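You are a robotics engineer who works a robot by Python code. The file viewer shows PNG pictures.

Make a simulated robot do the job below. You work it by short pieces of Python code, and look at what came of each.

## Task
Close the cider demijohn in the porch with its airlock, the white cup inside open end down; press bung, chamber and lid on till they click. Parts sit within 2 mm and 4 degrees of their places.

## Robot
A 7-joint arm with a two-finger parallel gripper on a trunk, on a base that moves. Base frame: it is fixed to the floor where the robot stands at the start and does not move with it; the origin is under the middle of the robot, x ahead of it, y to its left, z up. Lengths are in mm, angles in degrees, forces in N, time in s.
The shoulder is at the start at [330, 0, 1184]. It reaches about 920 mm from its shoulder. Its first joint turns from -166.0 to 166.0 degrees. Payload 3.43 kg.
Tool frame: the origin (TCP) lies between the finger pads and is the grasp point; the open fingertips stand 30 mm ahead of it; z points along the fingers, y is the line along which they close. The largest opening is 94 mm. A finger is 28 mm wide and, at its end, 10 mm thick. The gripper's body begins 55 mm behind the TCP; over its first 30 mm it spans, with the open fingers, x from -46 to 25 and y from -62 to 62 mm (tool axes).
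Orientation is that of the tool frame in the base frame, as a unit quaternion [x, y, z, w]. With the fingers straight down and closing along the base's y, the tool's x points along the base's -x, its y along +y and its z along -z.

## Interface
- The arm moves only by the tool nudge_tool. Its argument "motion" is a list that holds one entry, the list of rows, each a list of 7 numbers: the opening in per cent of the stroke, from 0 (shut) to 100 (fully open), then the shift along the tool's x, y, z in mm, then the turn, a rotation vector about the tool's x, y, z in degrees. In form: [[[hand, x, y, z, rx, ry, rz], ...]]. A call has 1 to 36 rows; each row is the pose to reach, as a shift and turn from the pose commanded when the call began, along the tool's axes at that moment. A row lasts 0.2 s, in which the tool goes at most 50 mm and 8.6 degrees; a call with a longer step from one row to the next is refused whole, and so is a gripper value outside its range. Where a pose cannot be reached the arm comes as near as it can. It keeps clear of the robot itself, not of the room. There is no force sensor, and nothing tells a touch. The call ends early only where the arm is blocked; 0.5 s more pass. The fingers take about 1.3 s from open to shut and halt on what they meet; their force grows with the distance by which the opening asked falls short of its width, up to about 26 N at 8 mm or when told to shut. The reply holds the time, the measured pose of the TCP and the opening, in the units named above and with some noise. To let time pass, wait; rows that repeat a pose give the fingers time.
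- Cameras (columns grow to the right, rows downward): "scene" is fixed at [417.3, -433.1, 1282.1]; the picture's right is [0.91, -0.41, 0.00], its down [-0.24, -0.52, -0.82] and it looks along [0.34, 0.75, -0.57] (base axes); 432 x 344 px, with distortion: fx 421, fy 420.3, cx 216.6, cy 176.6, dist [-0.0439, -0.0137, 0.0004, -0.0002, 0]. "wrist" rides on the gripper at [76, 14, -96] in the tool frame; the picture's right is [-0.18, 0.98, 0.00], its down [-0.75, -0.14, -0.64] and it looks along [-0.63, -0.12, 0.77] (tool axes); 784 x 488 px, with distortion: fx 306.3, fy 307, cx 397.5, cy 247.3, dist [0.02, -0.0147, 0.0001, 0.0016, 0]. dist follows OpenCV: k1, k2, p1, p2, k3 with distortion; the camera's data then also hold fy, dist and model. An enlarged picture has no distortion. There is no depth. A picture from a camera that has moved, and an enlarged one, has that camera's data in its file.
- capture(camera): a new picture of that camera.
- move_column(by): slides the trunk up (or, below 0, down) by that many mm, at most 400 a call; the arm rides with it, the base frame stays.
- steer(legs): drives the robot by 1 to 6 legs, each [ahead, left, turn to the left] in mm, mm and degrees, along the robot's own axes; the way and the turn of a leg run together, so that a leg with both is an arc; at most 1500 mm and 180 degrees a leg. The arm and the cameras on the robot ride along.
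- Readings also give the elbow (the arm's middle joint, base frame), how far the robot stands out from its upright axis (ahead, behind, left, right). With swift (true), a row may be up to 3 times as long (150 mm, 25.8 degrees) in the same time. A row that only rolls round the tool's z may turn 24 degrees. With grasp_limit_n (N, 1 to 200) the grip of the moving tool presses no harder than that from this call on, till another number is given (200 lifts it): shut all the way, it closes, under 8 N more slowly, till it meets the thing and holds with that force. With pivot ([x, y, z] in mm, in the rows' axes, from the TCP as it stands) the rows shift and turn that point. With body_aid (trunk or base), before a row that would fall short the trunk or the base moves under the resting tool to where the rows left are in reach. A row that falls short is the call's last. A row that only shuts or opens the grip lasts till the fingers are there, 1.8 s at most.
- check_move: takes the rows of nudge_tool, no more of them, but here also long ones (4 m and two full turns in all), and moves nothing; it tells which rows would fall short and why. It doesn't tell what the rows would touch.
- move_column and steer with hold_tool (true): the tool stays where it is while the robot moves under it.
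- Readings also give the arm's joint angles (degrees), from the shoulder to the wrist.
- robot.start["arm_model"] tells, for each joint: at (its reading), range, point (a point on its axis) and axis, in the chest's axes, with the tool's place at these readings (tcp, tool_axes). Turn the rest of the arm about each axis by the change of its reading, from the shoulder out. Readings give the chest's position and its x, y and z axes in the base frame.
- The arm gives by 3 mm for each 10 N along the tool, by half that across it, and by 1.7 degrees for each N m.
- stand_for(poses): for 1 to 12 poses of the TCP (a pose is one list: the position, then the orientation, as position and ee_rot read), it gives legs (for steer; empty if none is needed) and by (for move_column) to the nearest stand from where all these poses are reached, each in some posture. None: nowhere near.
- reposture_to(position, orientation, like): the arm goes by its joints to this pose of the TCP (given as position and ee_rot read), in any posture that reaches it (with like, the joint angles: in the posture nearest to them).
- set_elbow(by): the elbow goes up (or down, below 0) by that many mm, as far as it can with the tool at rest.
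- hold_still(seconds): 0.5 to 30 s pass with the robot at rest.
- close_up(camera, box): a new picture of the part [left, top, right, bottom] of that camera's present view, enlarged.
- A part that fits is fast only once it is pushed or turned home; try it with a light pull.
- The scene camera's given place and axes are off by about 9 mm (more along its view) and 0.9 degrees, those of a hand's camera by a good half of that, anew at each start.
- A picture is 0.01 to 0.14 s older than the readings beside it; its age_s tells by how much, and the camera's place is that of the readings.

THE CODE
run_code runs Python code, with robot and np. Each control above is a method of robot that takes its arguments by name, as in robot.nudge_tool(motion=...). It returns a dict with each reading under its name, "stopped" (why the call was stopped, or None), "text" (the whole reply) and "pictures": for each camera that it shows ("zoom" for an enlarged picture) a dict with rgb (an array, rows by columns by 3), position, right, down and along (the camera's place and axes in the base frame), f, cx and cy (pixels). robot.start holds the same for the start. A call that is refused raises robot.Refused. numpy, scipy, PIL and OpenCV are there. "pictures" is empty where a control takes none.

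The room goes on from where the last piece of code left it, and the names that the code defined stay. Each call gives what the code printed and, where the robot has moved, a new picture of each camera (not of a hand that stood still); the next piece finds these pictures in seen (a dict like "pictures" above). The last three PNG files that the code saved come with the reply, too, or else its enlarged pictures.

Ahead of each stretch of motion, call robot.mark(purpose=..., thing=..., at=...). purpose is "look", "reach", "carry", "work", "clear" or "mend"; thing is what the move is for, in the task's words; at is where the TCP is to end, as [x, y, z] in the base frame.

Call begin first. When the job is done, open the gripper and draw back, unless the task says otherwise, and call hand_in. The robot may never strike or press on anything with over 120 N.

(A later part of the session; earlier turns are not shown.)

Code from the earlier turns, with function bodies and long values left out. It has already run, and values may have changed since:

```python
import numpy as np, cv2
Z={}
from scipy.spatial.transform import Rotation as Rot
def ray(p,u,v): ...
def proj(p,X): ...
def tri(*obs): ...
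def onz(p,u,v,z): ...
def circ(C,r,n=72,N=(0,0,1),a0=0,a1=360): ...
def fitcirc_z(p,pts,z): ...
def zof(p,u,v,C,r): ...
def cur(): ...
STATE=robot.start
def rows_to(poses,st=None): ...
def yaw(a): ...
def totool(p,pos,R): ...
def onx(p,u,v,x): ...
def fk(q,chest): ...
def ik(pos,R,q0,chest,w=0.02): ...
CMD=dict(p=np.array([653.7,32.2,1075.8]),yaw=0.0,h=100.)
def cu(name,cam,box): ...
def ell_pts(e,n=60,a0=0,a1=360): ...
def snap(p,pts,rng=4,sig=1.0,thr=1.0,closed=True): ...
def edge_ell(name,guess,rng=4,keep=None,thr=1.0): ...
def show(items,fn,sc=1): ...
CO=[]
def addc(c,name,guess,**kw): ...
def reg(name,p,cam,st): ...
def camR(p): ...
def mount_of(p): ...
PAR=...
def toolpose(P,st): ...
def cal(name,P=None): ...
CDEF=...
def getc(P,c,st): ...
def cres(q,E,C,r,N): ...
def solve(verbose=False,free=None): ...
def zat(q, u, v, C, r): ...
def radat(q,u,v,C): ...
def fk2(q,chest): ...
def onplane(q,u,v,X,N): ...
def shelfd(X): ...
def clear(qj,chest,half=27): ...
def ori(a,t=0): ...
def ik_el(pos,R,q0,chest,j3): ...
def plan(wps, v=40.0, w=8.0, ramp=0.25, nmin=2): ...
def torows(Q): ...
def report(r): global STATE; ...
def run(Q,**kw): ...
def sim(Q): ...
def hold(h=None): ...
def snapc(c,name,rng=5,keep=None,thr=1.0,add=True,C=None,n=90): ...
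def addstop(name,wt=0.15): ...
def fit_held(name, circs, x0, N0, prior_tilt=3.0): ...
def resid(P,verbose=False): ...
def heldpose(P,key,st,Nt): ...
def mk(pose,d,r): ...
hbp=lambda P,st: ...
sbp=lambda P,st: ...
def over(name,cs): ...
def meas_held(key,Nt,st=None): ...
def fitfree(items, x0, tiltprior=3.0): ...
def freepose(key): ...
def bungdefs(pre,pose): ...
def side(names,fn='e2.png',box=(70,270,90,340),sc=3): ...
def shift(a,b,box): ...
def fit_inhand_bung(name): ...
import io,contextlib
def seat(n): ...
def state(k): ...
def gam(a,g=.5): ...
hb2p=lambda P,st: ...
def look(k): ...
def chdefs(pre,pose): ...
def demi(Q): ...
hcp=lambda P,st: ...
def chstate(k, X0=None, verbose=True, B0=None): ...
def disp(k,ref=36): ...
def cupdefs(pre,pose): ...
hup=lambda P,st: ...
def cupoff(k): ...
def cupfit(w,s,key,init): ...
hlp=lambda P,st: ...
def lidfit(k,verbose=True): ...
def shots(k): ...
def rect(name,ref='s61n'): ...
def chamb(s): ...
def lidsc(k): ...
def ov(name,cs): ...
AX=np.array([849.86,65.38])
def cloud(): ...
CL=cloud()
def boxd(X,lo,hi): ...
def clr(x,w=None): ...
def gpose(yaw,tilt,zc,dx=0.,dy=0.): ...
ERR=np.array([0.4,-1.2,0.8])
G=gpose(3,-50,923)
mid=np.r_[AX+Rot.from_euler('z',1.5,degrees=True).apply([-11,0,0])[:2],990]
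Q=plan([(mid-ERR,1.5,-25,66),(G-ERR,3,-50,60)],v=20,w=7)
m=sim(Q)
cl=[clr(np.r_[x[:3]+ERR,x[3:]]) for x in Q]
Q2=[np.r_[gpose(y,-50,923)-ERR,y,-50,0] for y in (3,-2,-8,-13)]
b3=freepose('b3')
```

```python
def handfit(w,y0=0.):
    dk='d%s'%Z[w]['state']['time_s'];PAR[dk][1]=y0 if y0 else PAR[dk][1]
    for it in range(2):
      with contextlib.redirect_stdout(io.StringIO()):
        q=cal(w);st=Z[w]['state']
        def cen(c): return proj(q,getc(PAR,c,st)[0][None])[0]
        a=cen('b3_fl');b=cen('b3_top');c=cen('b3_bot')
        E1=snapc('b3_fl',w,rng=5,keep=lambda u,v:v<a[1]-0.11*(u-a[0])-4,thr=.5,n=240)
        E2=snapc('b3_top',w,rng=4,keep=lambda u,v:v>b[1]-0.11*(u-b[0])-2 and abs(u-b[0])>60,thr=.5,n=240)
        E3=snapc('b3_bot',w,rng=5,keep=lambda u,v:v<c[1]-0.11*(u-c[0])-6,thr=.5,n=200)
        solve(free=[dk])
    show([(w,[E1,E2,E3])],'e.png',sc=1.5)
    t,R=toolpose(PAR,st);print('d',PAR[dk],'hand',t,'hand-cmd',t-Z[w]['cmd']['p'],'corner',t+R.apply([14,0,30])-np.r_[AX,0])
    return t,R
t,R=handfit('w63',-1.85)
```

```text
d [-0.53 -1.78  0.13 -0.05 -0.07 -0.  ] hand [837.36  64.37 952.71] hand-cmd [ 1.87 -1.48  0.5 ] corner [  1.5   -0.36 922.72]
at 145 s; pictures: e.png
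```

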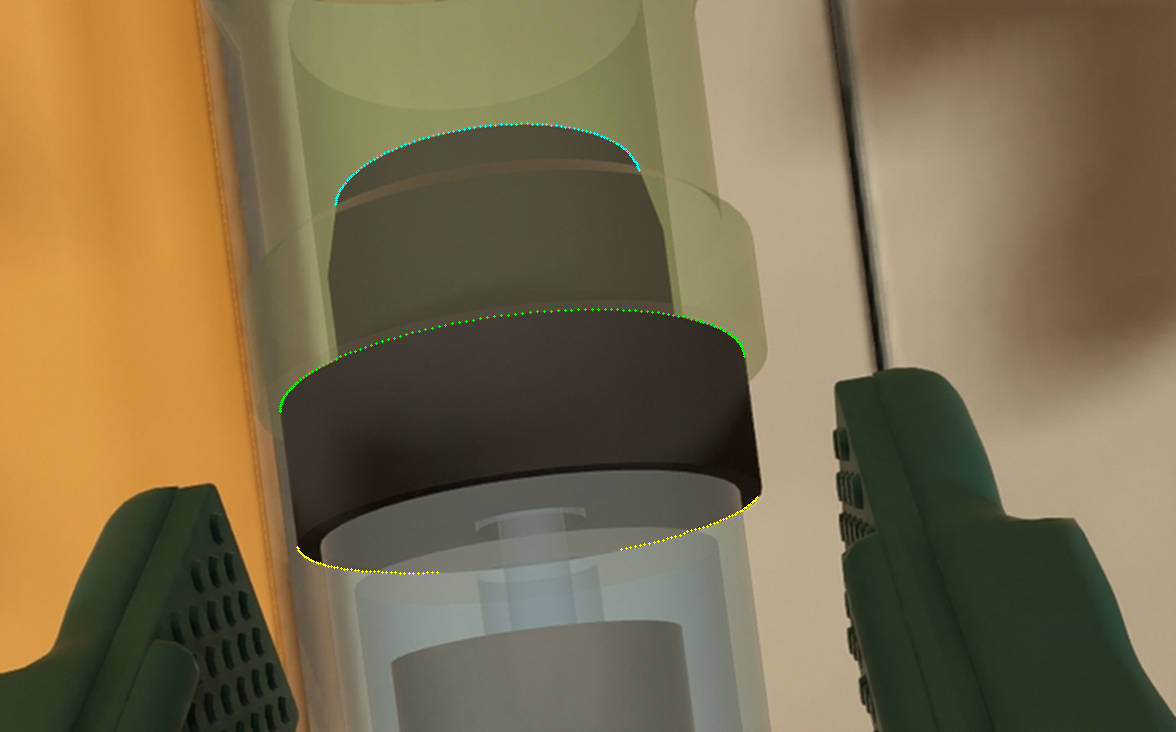

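```python
ERR=np.array([1.7,-1.4,0.5])
G=gpose(3,-50,922.7)-ERR
run([np.r_[G,3,-50,50],np.r_[G,3,-50,0]],grasp_limit_n=15)
def shotsb(k):
    cu('w%s'%k,'wrist',[280,80,520,229]);cu('s%s'%k,'scene',[284,105,356,162])
    addstop('w%s'%k);PAR['d%s'%STATE['time_s']]=np.zeros(6)
    print('plug in scene',shift('s61n','s%s'%k,(160,212,250,242)))
shotsb(64)
```

```text
t 145.9 stopped None pos [837.0, 65.3, 952.9] cmd [834.2   66.05 952.21] err [ 2.8  -0.75  0.69] roterr [-0.08  0.05 -0.13] w 41.2
  q [-73.7, 64.1, 96.3, 119.9, -25.1, -65.4, -55.2] elbow [457.1, 309.8, 1097.0] chest [330.7, -0.5, 1264.0] base [0.3, 3.7, -0.1] shelf clear 124.4
plug in scene (array([0.01, 0.03]), 0.993)
at 146 s; pictures: scene, wrist, w64.png, s64.png
```

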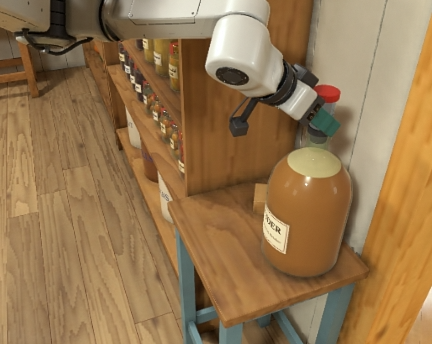

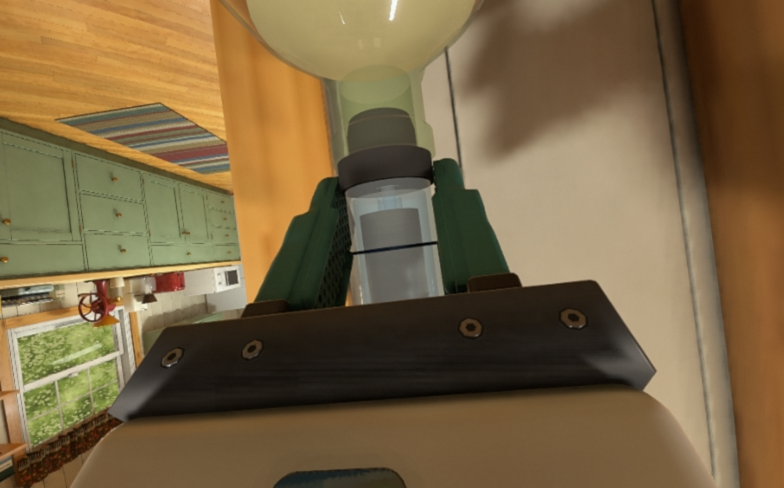

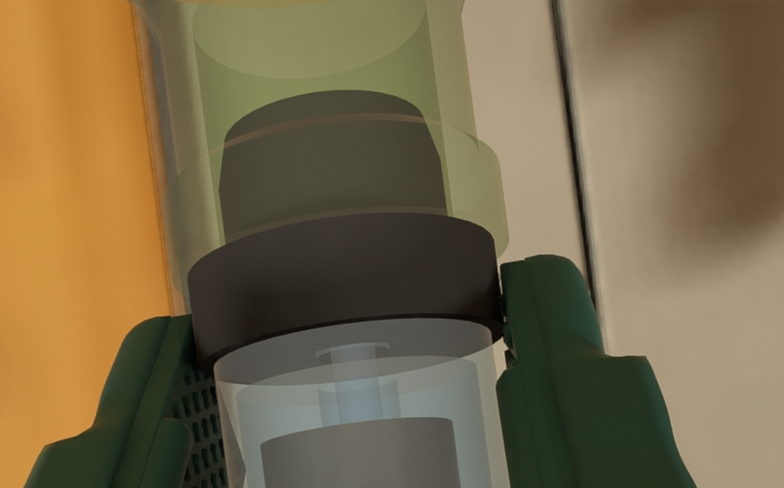

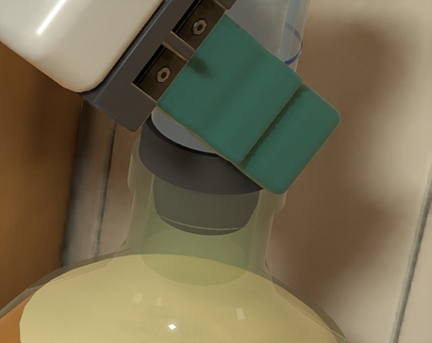

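```python
Q=[np.r_[gpose(y,-50,922.7)-ERR,y,-50,0] for y in (1.5,-2,-6,-10,-13,-14)]
sim(Q)
run(Q)
shotsb(65)
print('bung in hand',shift('w64','w65',(200,190,490,300)))
```

```text
6 rows; shelf clearance [123.8, 118.7, 111.9, 104.3, 97.9, 95.7] end q [-76.5   73.76 102.47 114.52 -40.   -43.1  -40.69] every row is in reach
t 147.5 stopped None pos [833.9, 69.5, 952.9] cmd [834.59  70.16 952.21] err [-0.69 -0.66  0.69] roterr [-0.09  0.7  -0.03] w 40.1
  q [-76.3, 73.9, 102.3, 114.4, -41.0, -43.5, -40.4] elbow [448.2, 336.0, 1152.8] chest [329.7, 0.5, 1264.1] base [0.3, 3.7, -0.1] shelf clear 95.1
plug in scene (array([0.13, 0.  ]), 0.981)
bung in hand (array([ 3.27, 11.28]), 0.957)
at 147 s; pictures: scene, wrist, w65.png, s65.png
```

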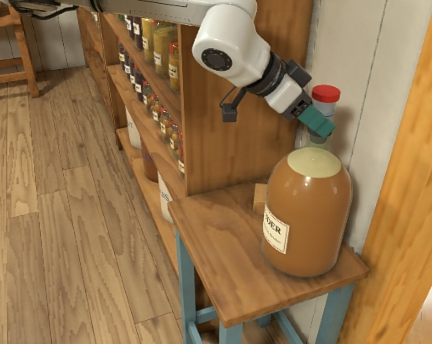

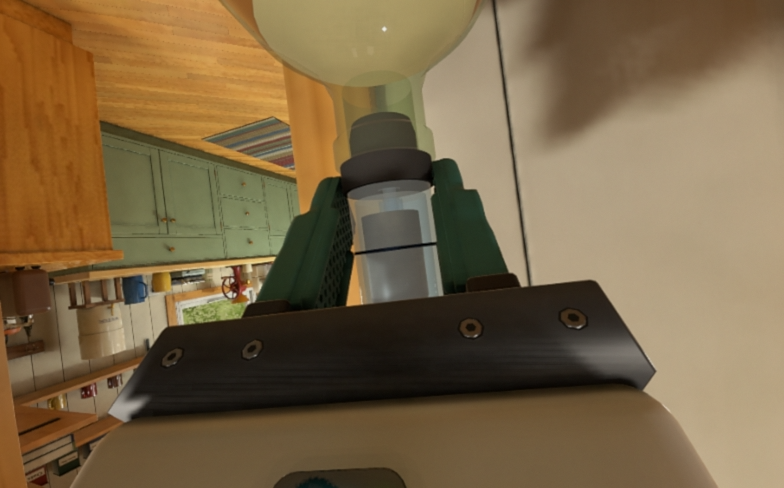

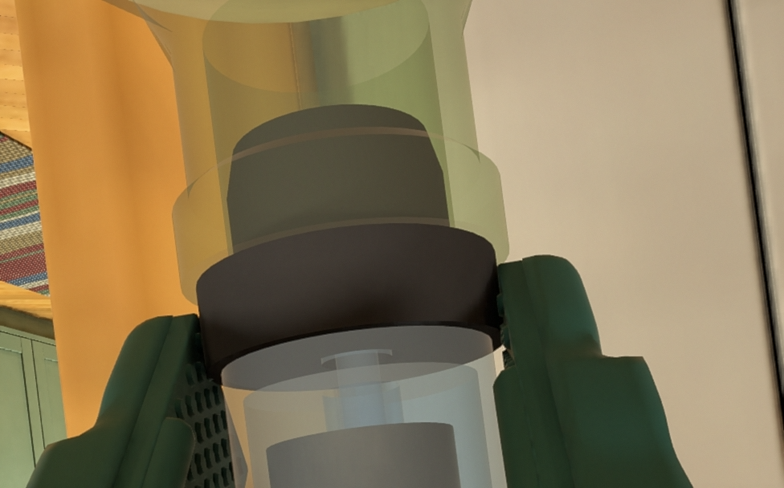

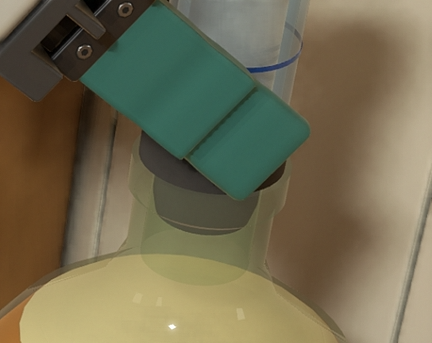

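```python
LC=np.array([849.5,64.75]);ERRv=np.array([0.3,-1.3,1.1])
p0=CMD['p'].copy()
mid=np.r_[AX+Rot.from_euler('z',-12,degrees=True).apply([-11,0,0])[:2],990]
end=np.r_[LC,1014.8]-ERRv
run([np.r_[p0,-14,-50,64]],grasp_limit_n=200) if False else None
CMDh=CMD['h'];CMD['h']=64.
Qp=plan([(mid-ERRv,-12,-25,66),(end,-10,0,60)],v=20,w=7);CMD['h']=CMDh
Q=np.vstack([np.r_[p0,-14,-50,64],Qp])
m=sim(Q);cl=[clr(np.r_[x[:3]+ERRv,x[3:]]) for x in Q];print({k:min(min(c[k]) for c in cl) for k in CL})
if m>45:
    robot.mark(purpose='reach',thing='lid',at=[849.5,64.8,1014.8])
    run(Q,grasp_limit_n=200)
    shots(66);cu('s66n','scene',[284,105,356,162])
    print('plug in scene',shift('s61n','s66n',(160,212,250,242)),'chamber',chamb('s66').tolist())
```

```text
11 rows; shelf clearance [95.8, 93.4, 86.8, 77.3, 69.3, 63.0, 58.4, 55.9, 55.9, 57.0, 57.5] end q [-51.26  90.44  97.82  84.42 -91.22 -82.26 -23.03] every row is in reach
{'lid': np.float64(5.1), 'chamber': np.float64(9.1), 'flange': np.float64(8.8), 'lip': np.float64(7.7), 'body': np.float64(20.3)}
t 151.2 stopped None pos [849.7, 64.6, 1014.6] cmd [ 849.2    66.05 1013.7 ] err [ 0.5  -1.45  0.9 ] roterr [-0.12 -0.1   0.13] w 60.7
  q [-51.8, 83.6, 89.1, 84.6, -83.6, -90.1, -22.8] elbow [590.6, 263.5, 1221.9] chest [330.3, -0.3, 1261.8] base [0.3, 3.7, -0.1] shelf clear 59.4
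plug in scene (array([ 0.03, -0.01]), 0.999) chamber [[0.12, -0.12], [0.04, 0.03], [0.23, -0.05]]
at 151 s; pictures: scene, wrist, w66.png, s66.png, s66n.png
```

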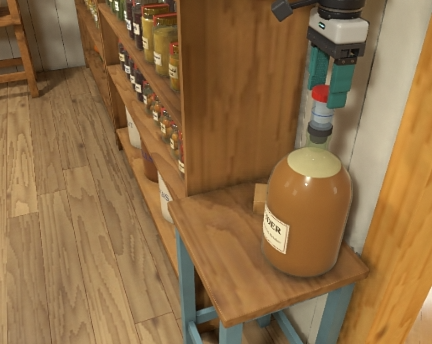

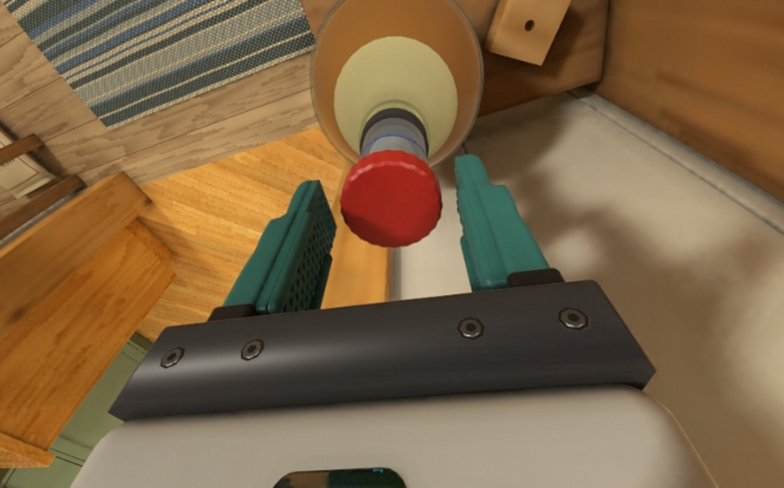

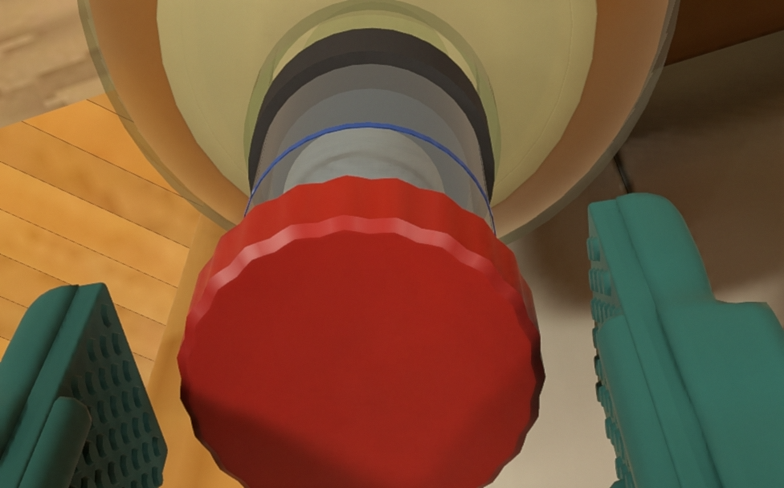

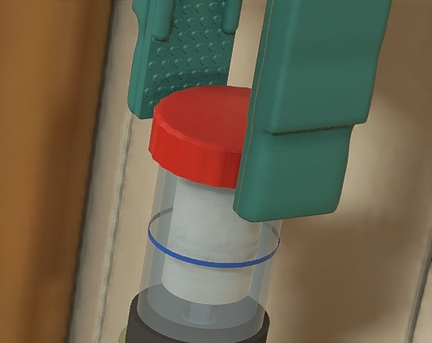

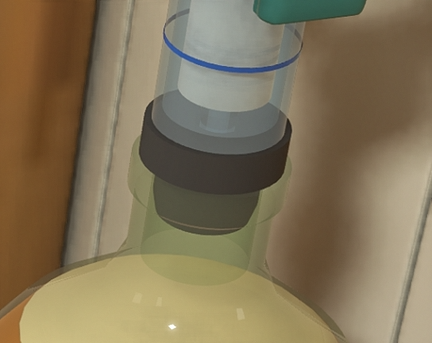

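```python
PAR['hl66']=np.array([0,0,17.0,0,0.]);lidfit(66);print('lid side,z',lidsc(66))
def ribs(k,N=None):
    key='hl%s'%k;out=[]
    st=Z['w%s'%k]['state']
    for c,w,rng,keep in ((key+'_b','w%sb'%k,6,lambda u,v:v<235 and 230<u<490),(key+'_r','w%sb'%k,6,lambda u,v:430<v<486)):
        C,r,Nn=getc(PAR,c,st);q=cal(w)
        pts=proj(q,circ(C,r,720,Nn))[:-1];E=snap(Z[w],pts,rng,thr=.5);E=E[[bool(keep(*x)) for x in E]]
        if len(E)<10: continue
        X=np.array([onz(q,u,v,C[2]) for u,v in E])-C
        out.append(np.c_[np.arctan2(X[:,1],X[:,0]),np.hypot(X[:,0],X[:,1])])
    def fit(n):
        A=[];b=[]
        for i,o in enumerate(out):
            a=o[:,0];M=np.zeros((len(a),2+3*len(out)));M[:,0]=np.cos(n*a);M[:,1]=np.sin(n*a);M[:,2+3*i]=1;M[:,3+3*i]=np.cos(a);M[:,4+3*i]=np.sin(a);A.append(M);b.append(o[:,1])
        x=np.linalg.lstsq(np.vstack(A),np.concatenate(b),rcond=None)[0];return np.hypot(x[0],x[1]),np.degrees(np.arctan2(x[1],x[0]))/n
    if N is None: return [(n,round(fit(n)[0],2)) for n in (16,18,20,22,24,26,28)]
    a,p=fit(N);return round(a,2),round(p%(360/N),1)
print(ribs(55))
```

```text
hand [ 849.42   64.31 1014.27] hand-cmd [ 0.22 -1.74  0.57] held [ 0.16  0.33 16.41 -0.19 -0.32] 
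lid top [849.35  64.62 997.86] tilt [-0.47 -0.01] vs rim [-0.21 -0.24  5.67]
lid side,z [-0.03  5.48]
[(16, np.float64(0.02)), (18, np.float64(0.03)), (20, np.float64(0.0)), (22, np.float64(0.14)), (24, np.float64(0.21)), (26, np.float64(0.1)), (28, np.float64(0.03))]
at 151 s; pictures: e.png
```

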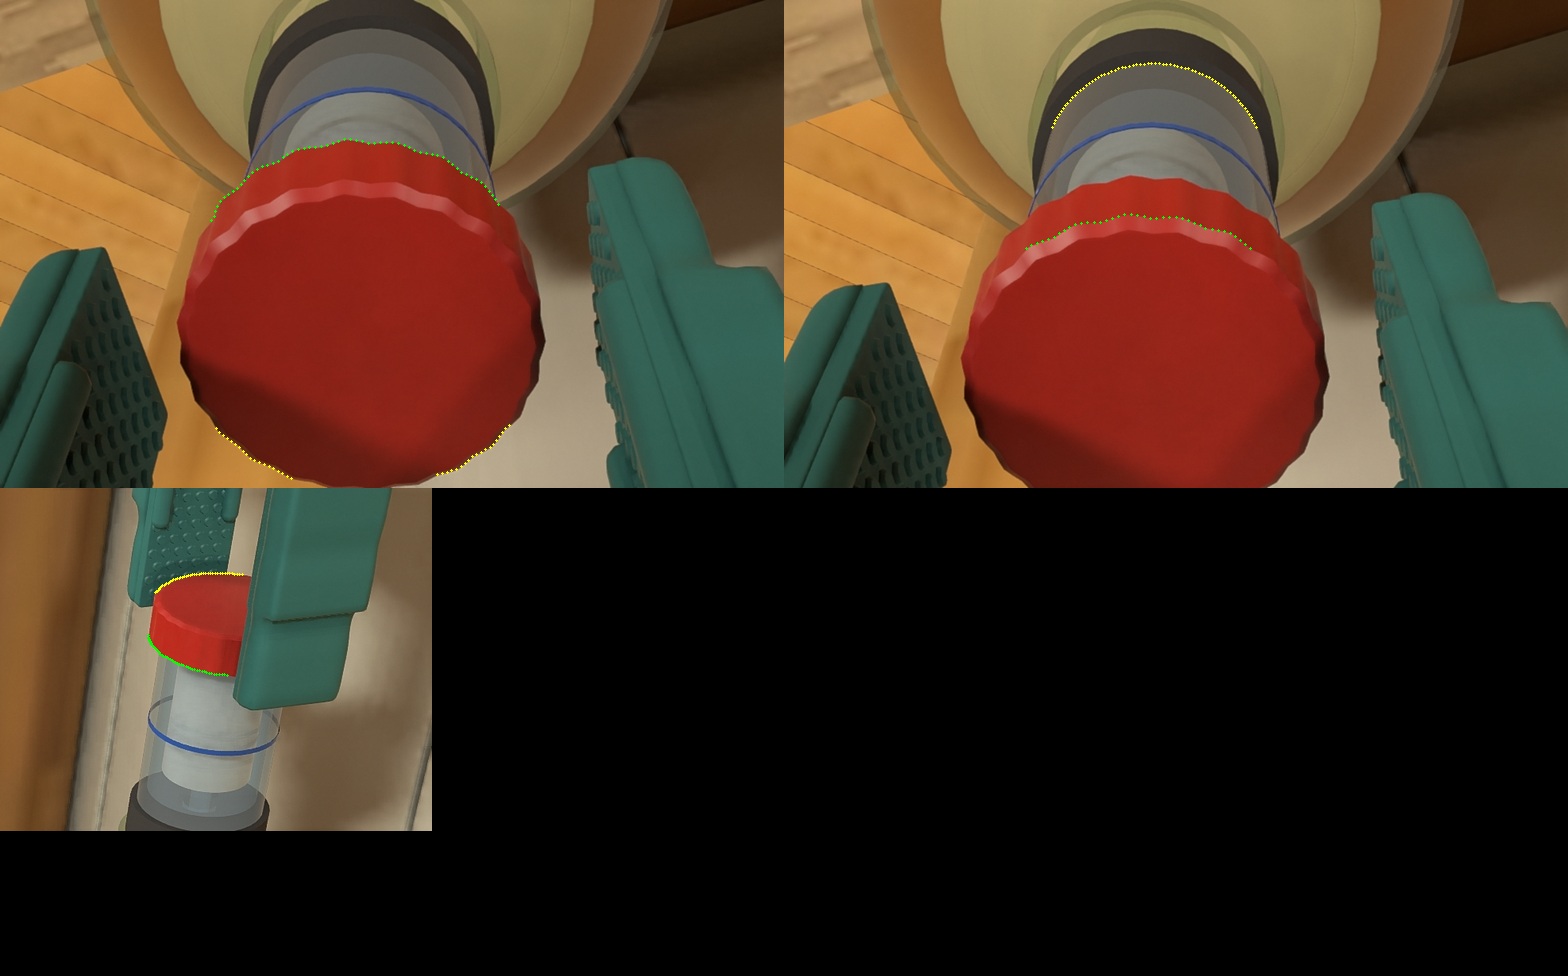

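```python
for k in (55,56,57,58,59,60,61,62,66): print(k,ribs(k,24))
# chamber gap from side view
st=Z['w63']['state'];q=cal('w63z')
for dz in (0,0.5,1.2):
    pass
sets=[proj(q,circ(np.r_[PAR['b2'][:2],931.75+dz],18.97,90,(0,0,1))) for dz in (0,1.2)]+[proj(q,circ(np.r_[PAR['b2'][:2],931.75],20.95,90,(0,0,1)))]
show([('w63z',sets)],'e.png',sc=2)
```

```text
55 (np.float64(0.21), np.float64(10.4))
56 (np.float64(0.21), np.float64(11.5))
57 (np.float64(0.21), np.float64(12.8))
58 (np.float64(0.21), np.float64(12.7))
59 (np.float64(0.2), np.float64(14.1))
60 (np.float64(0.2), np.float64(14.1))
61 (np.float64(0.2), np.float64(14.3))
62 (np.float64(0.21), np.float64(14.3))
66 (np.float64(0.21), np.float64(14.3))
at 151 s; pictures: e.png
```

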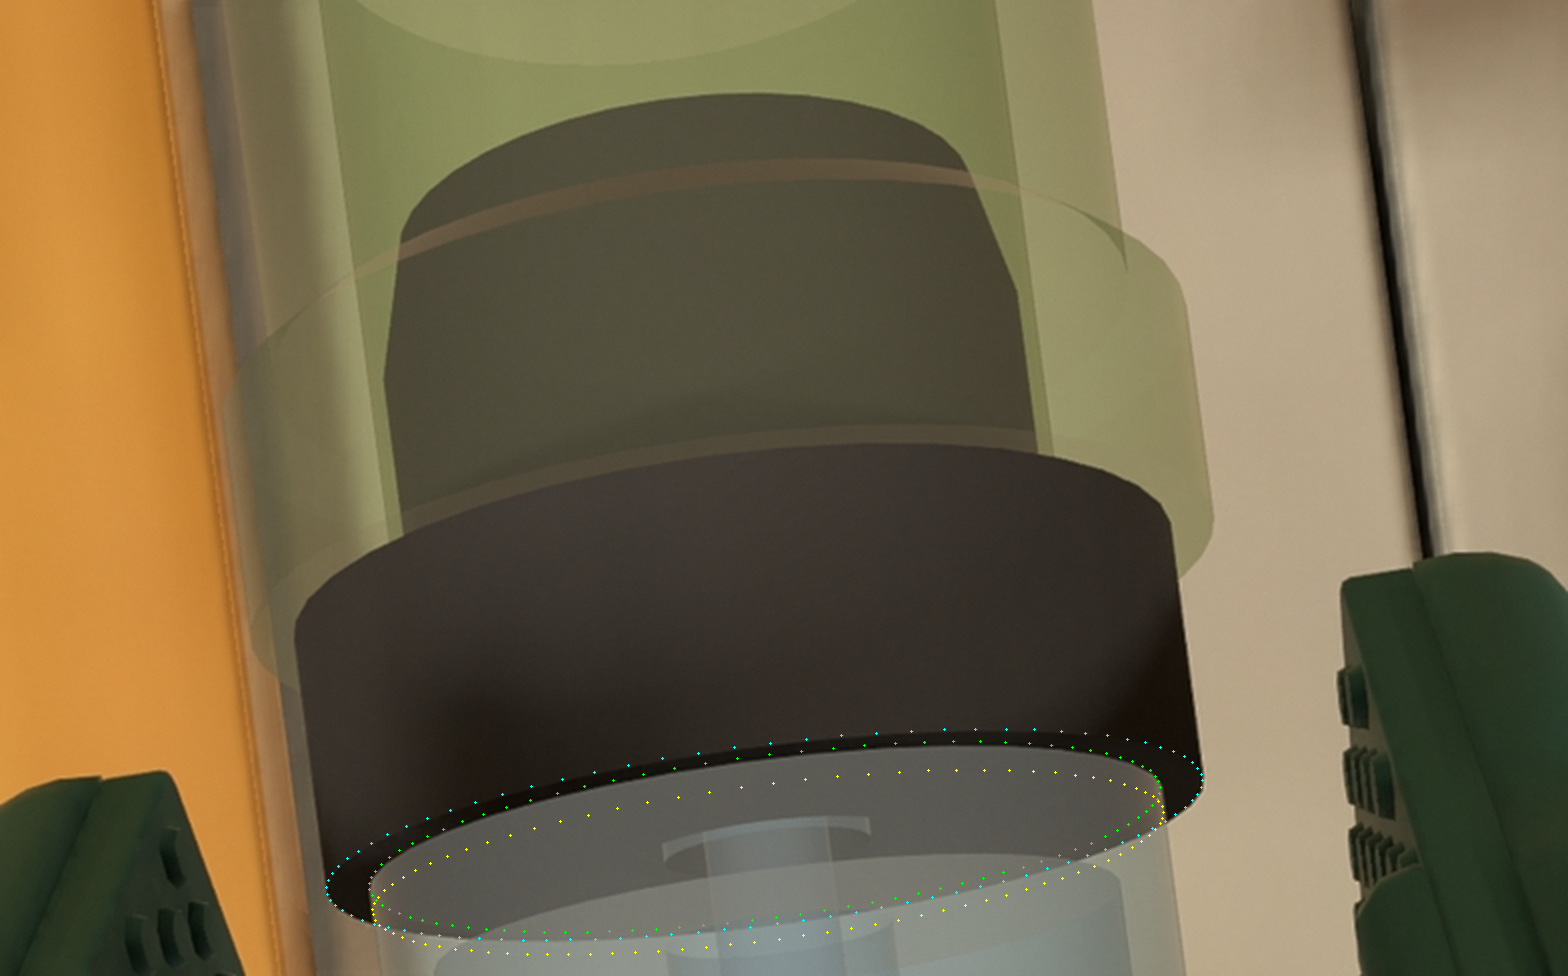

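```python
robot.mark(purpose='work',thing='lid',at=[849.4,64.7,1012.6])
xy=[849.1,66.25]
Q=[[*xy,1013.7,-10,0,52],[*xy,1013.7,-10,0,30]]+[[*xy,z,-10,0,30] for z in (1011.5,1008,1005,1004,1004,1007,1010,1011)]
run(Q,grasp_limit_n=200)
shots(67);PAR['hl67']=np.array([0,0,16.0,0,0.]);lidfit(67);print('lid side,z',lidsc(67),'ribs',ribs(67,24),'chamber',chamb('s67').tolist())
```

```text
t 153.8 stopped None pos [849.7, 65.5, 1012.8] cmd [ 849.1    66.25 1011.  ] err [ 0.6  -0.75  1.8 ] roterr [-0.13 -0.22  0.24] w 45.1
  q [-51.8, 83.3, 89.0, 84.6, -83.3, -90.2, -22.9] elbow [587.5, 266.5, 1218.4] chest [330.2, -0.2, 1261.6] base [0.3, 3.7, -0.1] shelf clear 59.6
hand [ 849.57   64.48 1012.27] hand-cmd [ 0.47 -1.77  1.27] held [ 0.31  0.03 14.47 -0.35 -0.13] 
lid top [849.33  64.53 997.8 ] tilt [-0.42 -0.18] vs rim [-0.23 -0.33  5.61]
lid side,z [-0.02  5.4 ] ribs (np.float64(0.22), np.float64(13.5)) chamber [[0.07, 0.04], [0.13, 0.25], [-0.25, 0.19]]
at 154 s; pictures: scene, wrist, w67.png, s67.png, e.png
```

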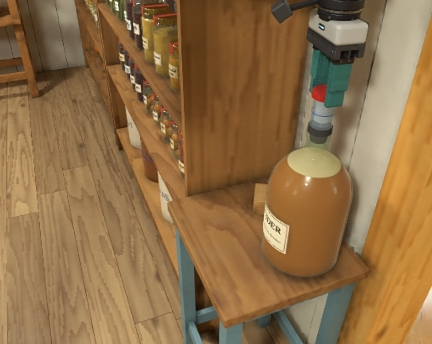

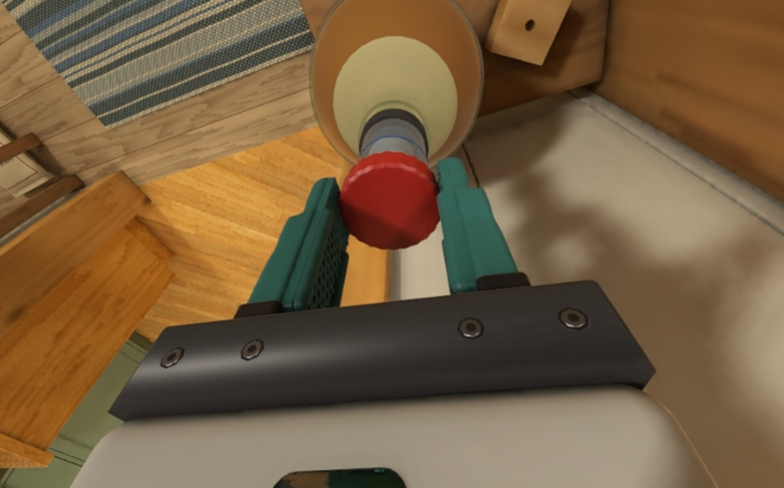

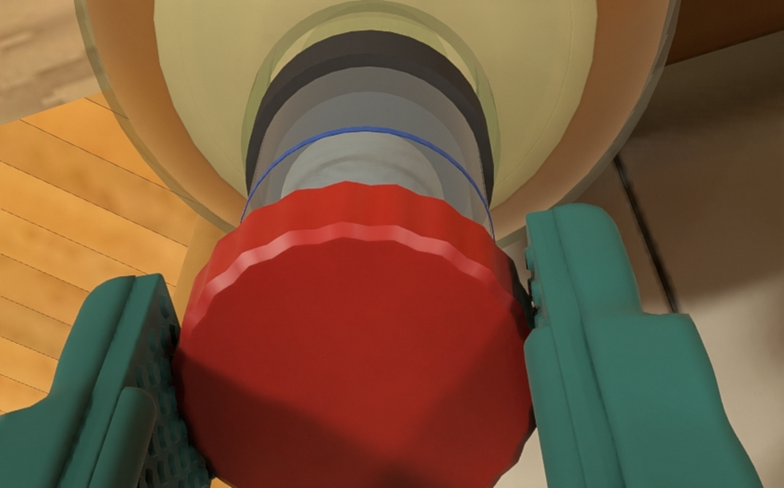

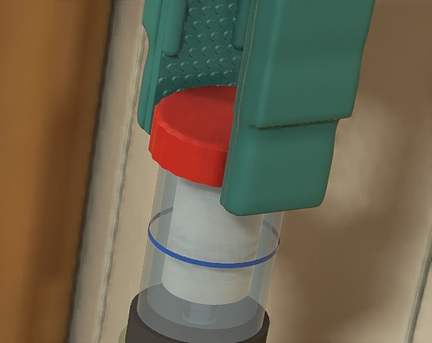

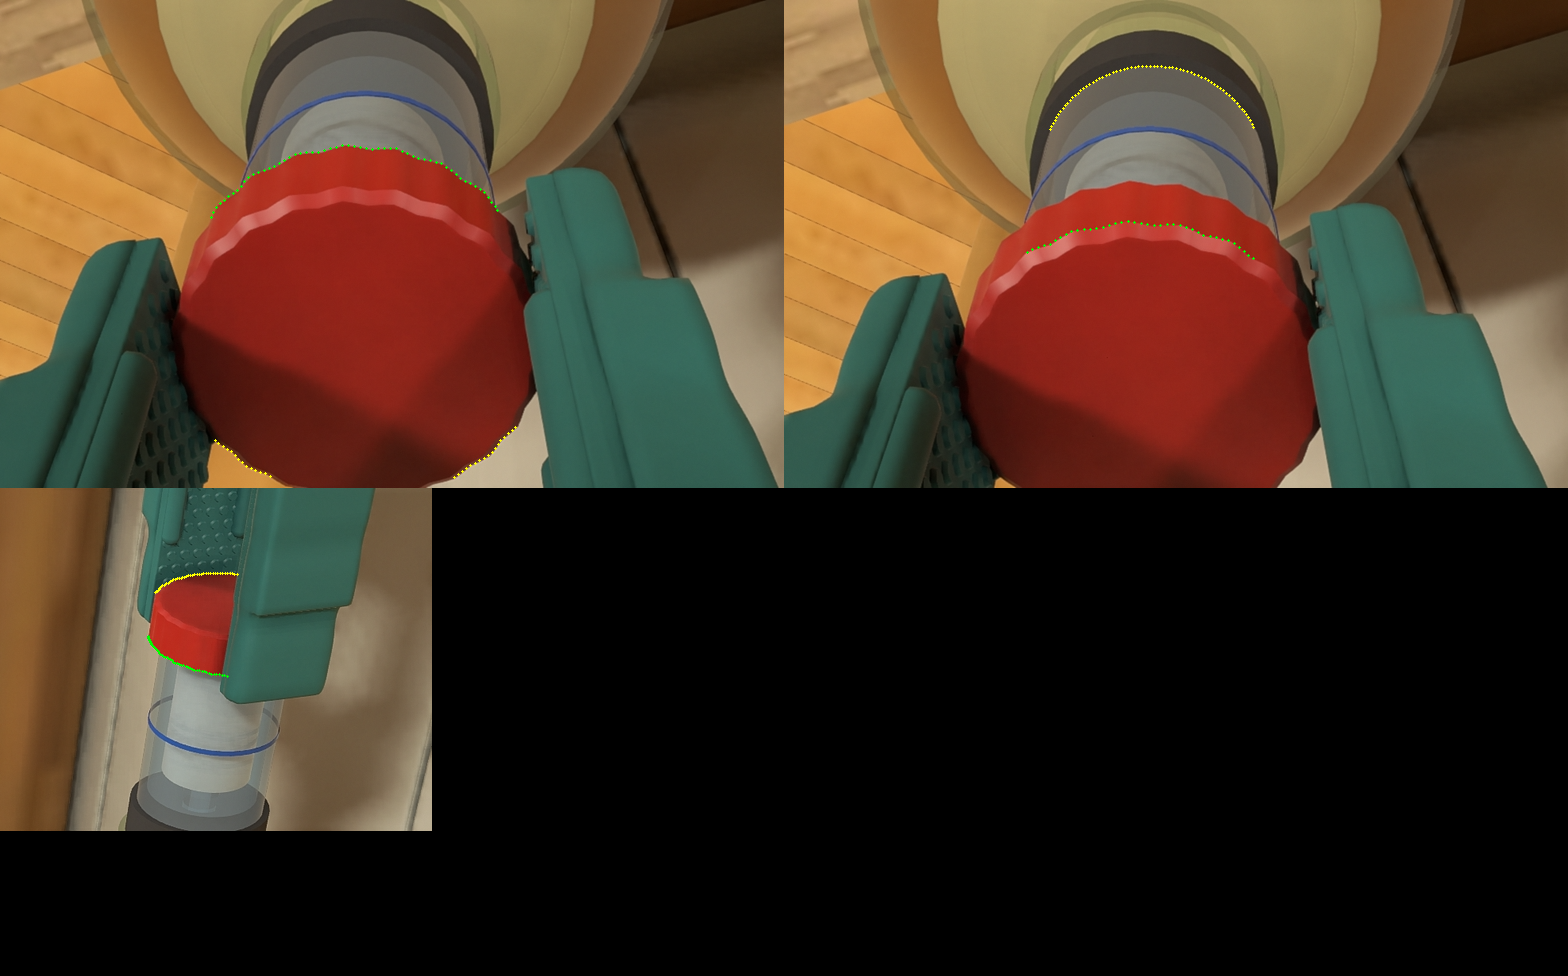

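```python
Q=[[*xy,z,-10,0,30] for z in (1007,1003,1000,999.5,1002,1004.5)]
run(Q)
shots(68);PAR['hl68']=np.array([0.3,0,STATE['position'][2]-996.8,0,0.]);lidfit(68);print('lid side,z',lidsc(68),'ribs',ribs(68,24),'chamber',chamb('s68').tolist())
```

```text
t 155.2 stopped None pos [852.1, 65.9, 1008.3] cmd [ 849.1    66.25 1004.5 ] err [ 3.   -0.35  3.8 ] roterr [-0.12 -0.1   0.24] w 44.5
  q [-51.7, 82.8, 89.1, 84.3, -82.8, -90.0, -22.7] elbow [585.2, 269.3, 1215.3] chest [330.0, -0.3, 1261.8] base [0.3, 3.7, -0.1] shelf clear 60.1
hand [ 851.2    65.5  1007.03] hand-cmd [ 2.1  -0.75  2.53] held [ 0.92  0.09  9.8  -0.19 -0.04] 
lid top [850.45  65.7  997.22] tilt [-0.91  0.08] vs rim [0.89 0.84 5.02]
lid side,z [0.02 5.45] ribs (np.float64(0.2), np.float64(10.4)) chamber [[0.14, -0.05], [0.12, 0.24], [0.01, 0.08]]
at 155 s; pictures: scene, wrist, w68.png, s68.png, e.png
```

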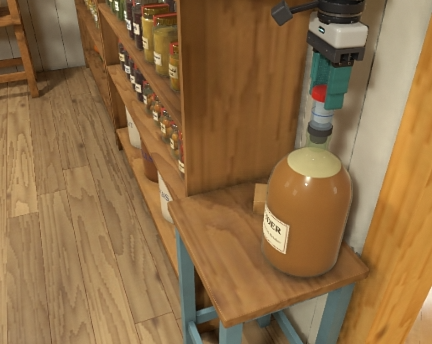

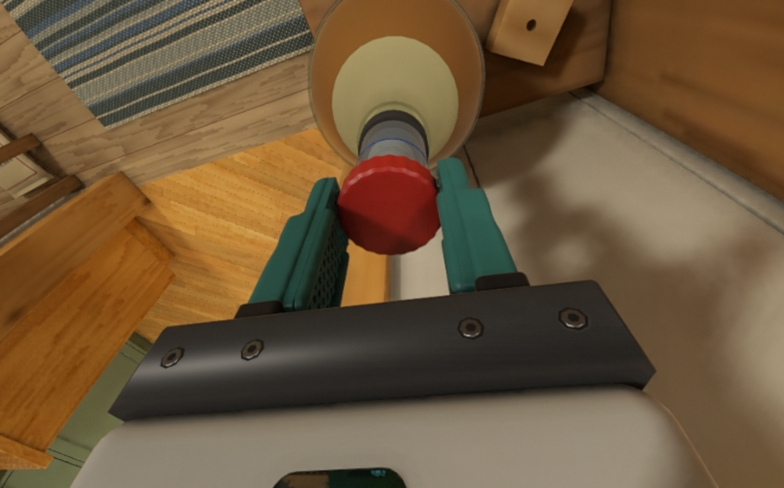

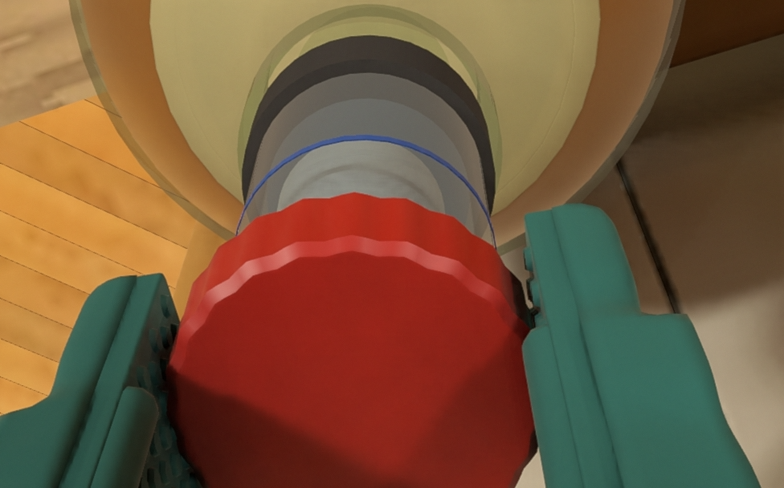

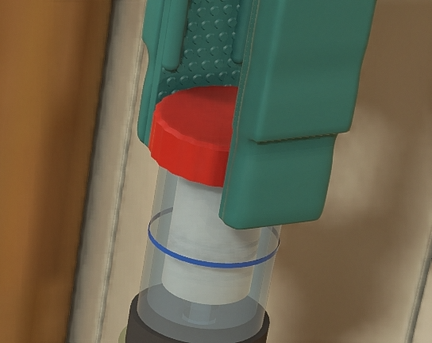

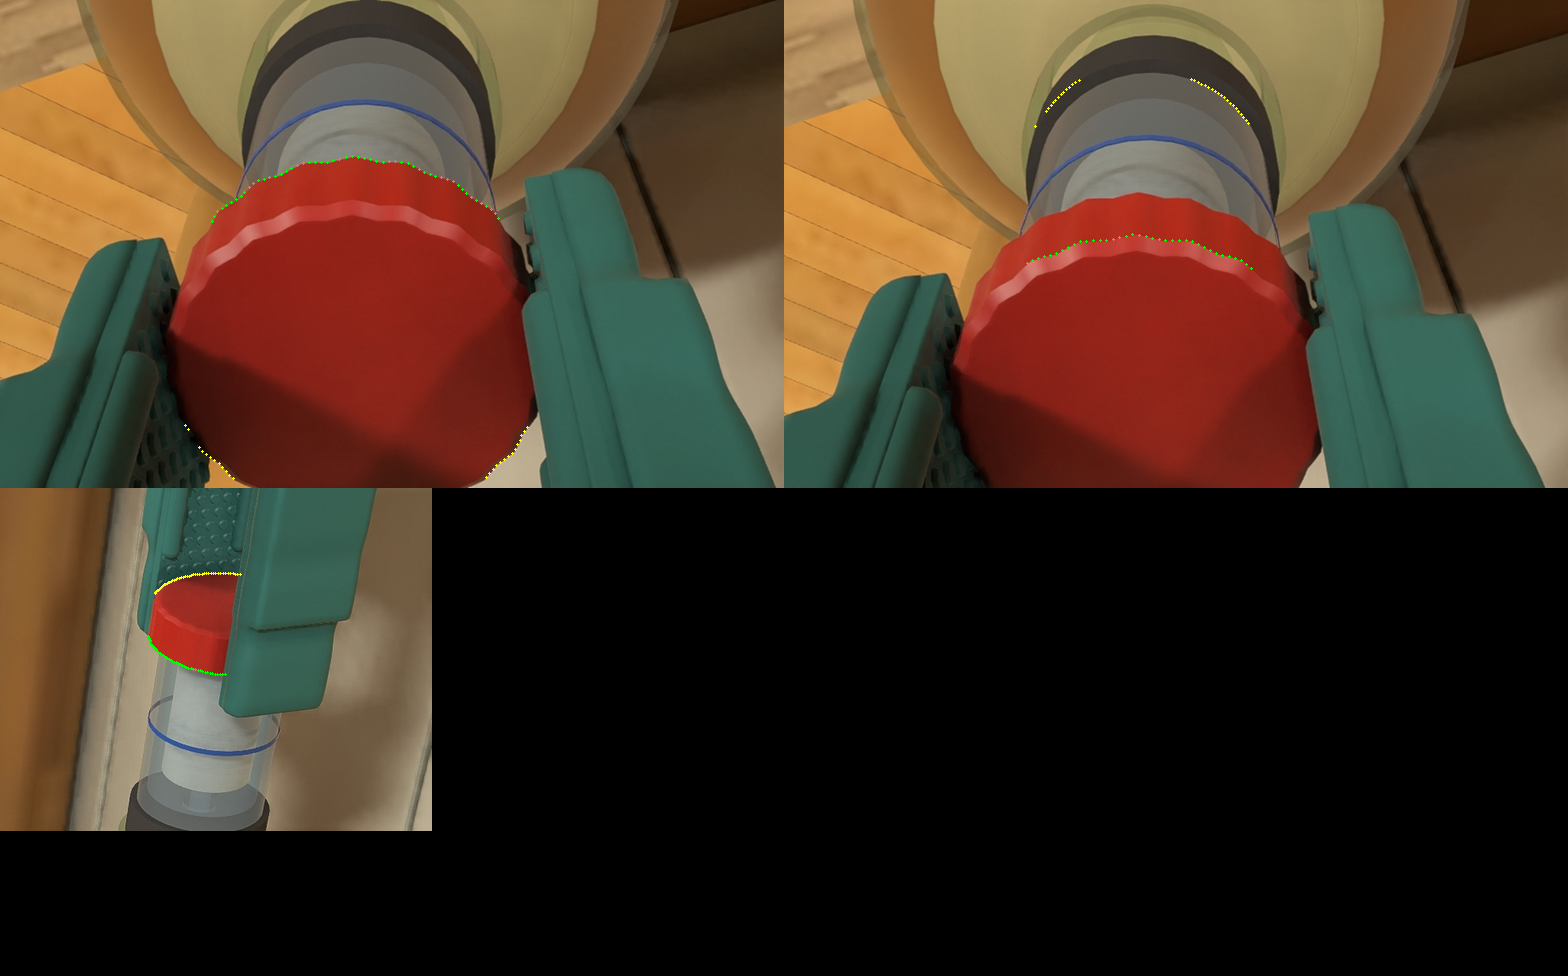

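```python
CO[:]=[x for x in CO if not(x[0].startswith('hl68') or x[1]=='w68')]
robot.mark(purpose='reach',thing='lid',at=[849.5,64.8,1029])
xy=[849.0,66.1]
Q=[[*CMD['p'][:2],1004.5,-10,0,58]]+[[*xy,z,-10,0,h] for z,h in ((1010,58),(1020,58),(1030,58),(1035,58),(1035.5,40),(1035,20),(1033,8),(1031.5,8))]
sim(np.array(Q))
run(Q)
cu('s69','scene',[285,70,361,130]);cu('w69','wrist',[290,100,510,237])
```

```text
9 rows; shelf clearance [60.0, 59.7, 59.2, 58.7, 58.5, 58.5, 58.5, 58.6, 58.7] end q [-51.89  84.7   87.66  84.9  -84.52 -91.85 -22.8 ] every row is in reach
t 158.9 stopped None pos [849.8, 64.8, 1032.1] cmd [ 849.    66.1 1031.5] err [ 0.8 -1.3  0.6] roterr [-0.25 -0.21  0.13] w 7.5
  q [-51.8, 83.7, 86.3, 84.9, -83.5, -92.9, -22.9] elbow [587.6, 265.7, 1222.5] chest [329.8, -0.0, 1261.1] base [0.3, 3.7, -0.1] shelf clear 59.1
at 159 s; pictures: scene, wrist, s69.png, w69.png
```

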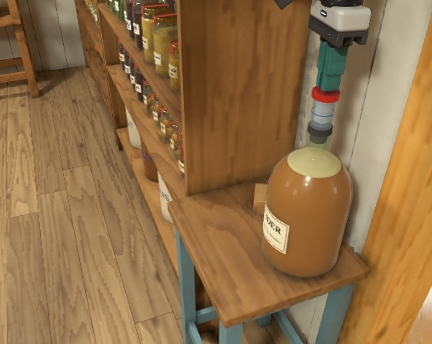

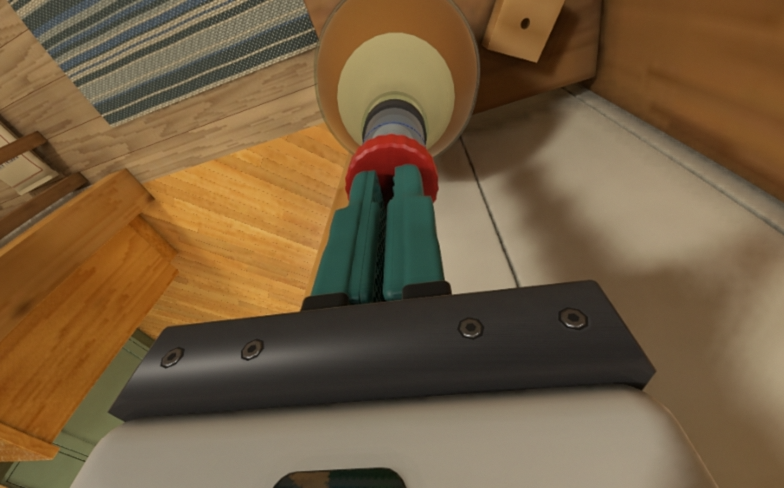

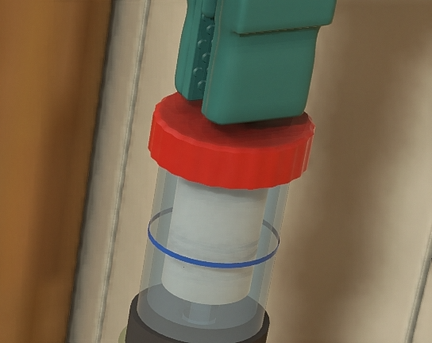

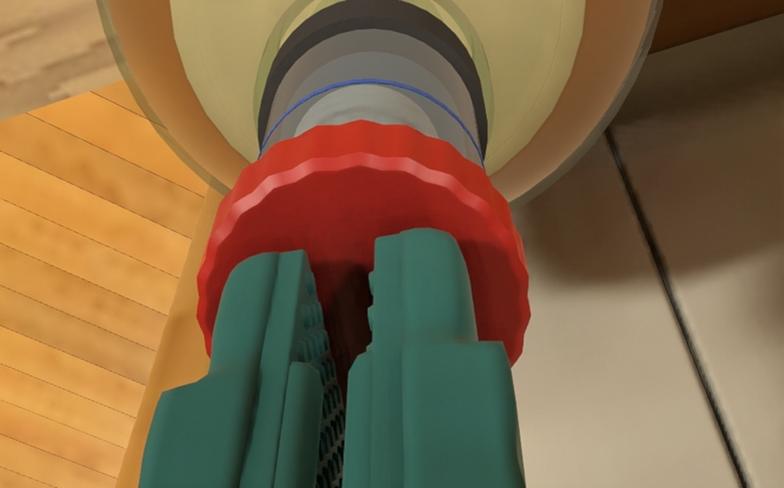

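```python
robot.mark(purpose='work',thing='lid',at=[849.5,64.8,1026.3])
Q=[[*xy,z,-10,0,8] for z in (1028,1024,1019.5,1015,1012,1011.5,1011.5,1016,1023,1030,1035)]
run(Q)
cu('s70','scene',[285,70,361,130]);cu('w70','wrist',[290,100,510,237]);cu('s70n','scene',[284,105,356,162])
print('lid',shift('s69','s70',(140,135,320,198)),'chamber',chamb('s70').tolist(),'plug',shift('s61n','s70n',(160,212,250,242)))
side(['s69','s70'],fn='e2.png',box=(70,280,130,330),sc=4)
```

```text
t 161.3 stopped None pos [849.0, 66.1, 1035.8] cmd [ 849.    66.1 1035. ] err [0.  0.  0.8] roterr [-0.13 -0.22  0.13] w 7.5
  q [-51.8, 83.5, 85.4, 85.1, -83.2, -93.8, -22.9] elbow [587.6, 265.7, 1222.5] chest [329.8, -0.0, 1261.0] base [0.3, 3.7, -0.1] shelf clear 59.3
lid (array([ 0.01, -0.  ]), 0.994) chamber [[-0.02, 0.1], [0.02, 0.08], [-0.26, 0.12]] plug (array([-0.01,  0.05]), 0.998)
at 161 s; pictures: scene, wrist, w70.png, s70n.png, e2.png
```

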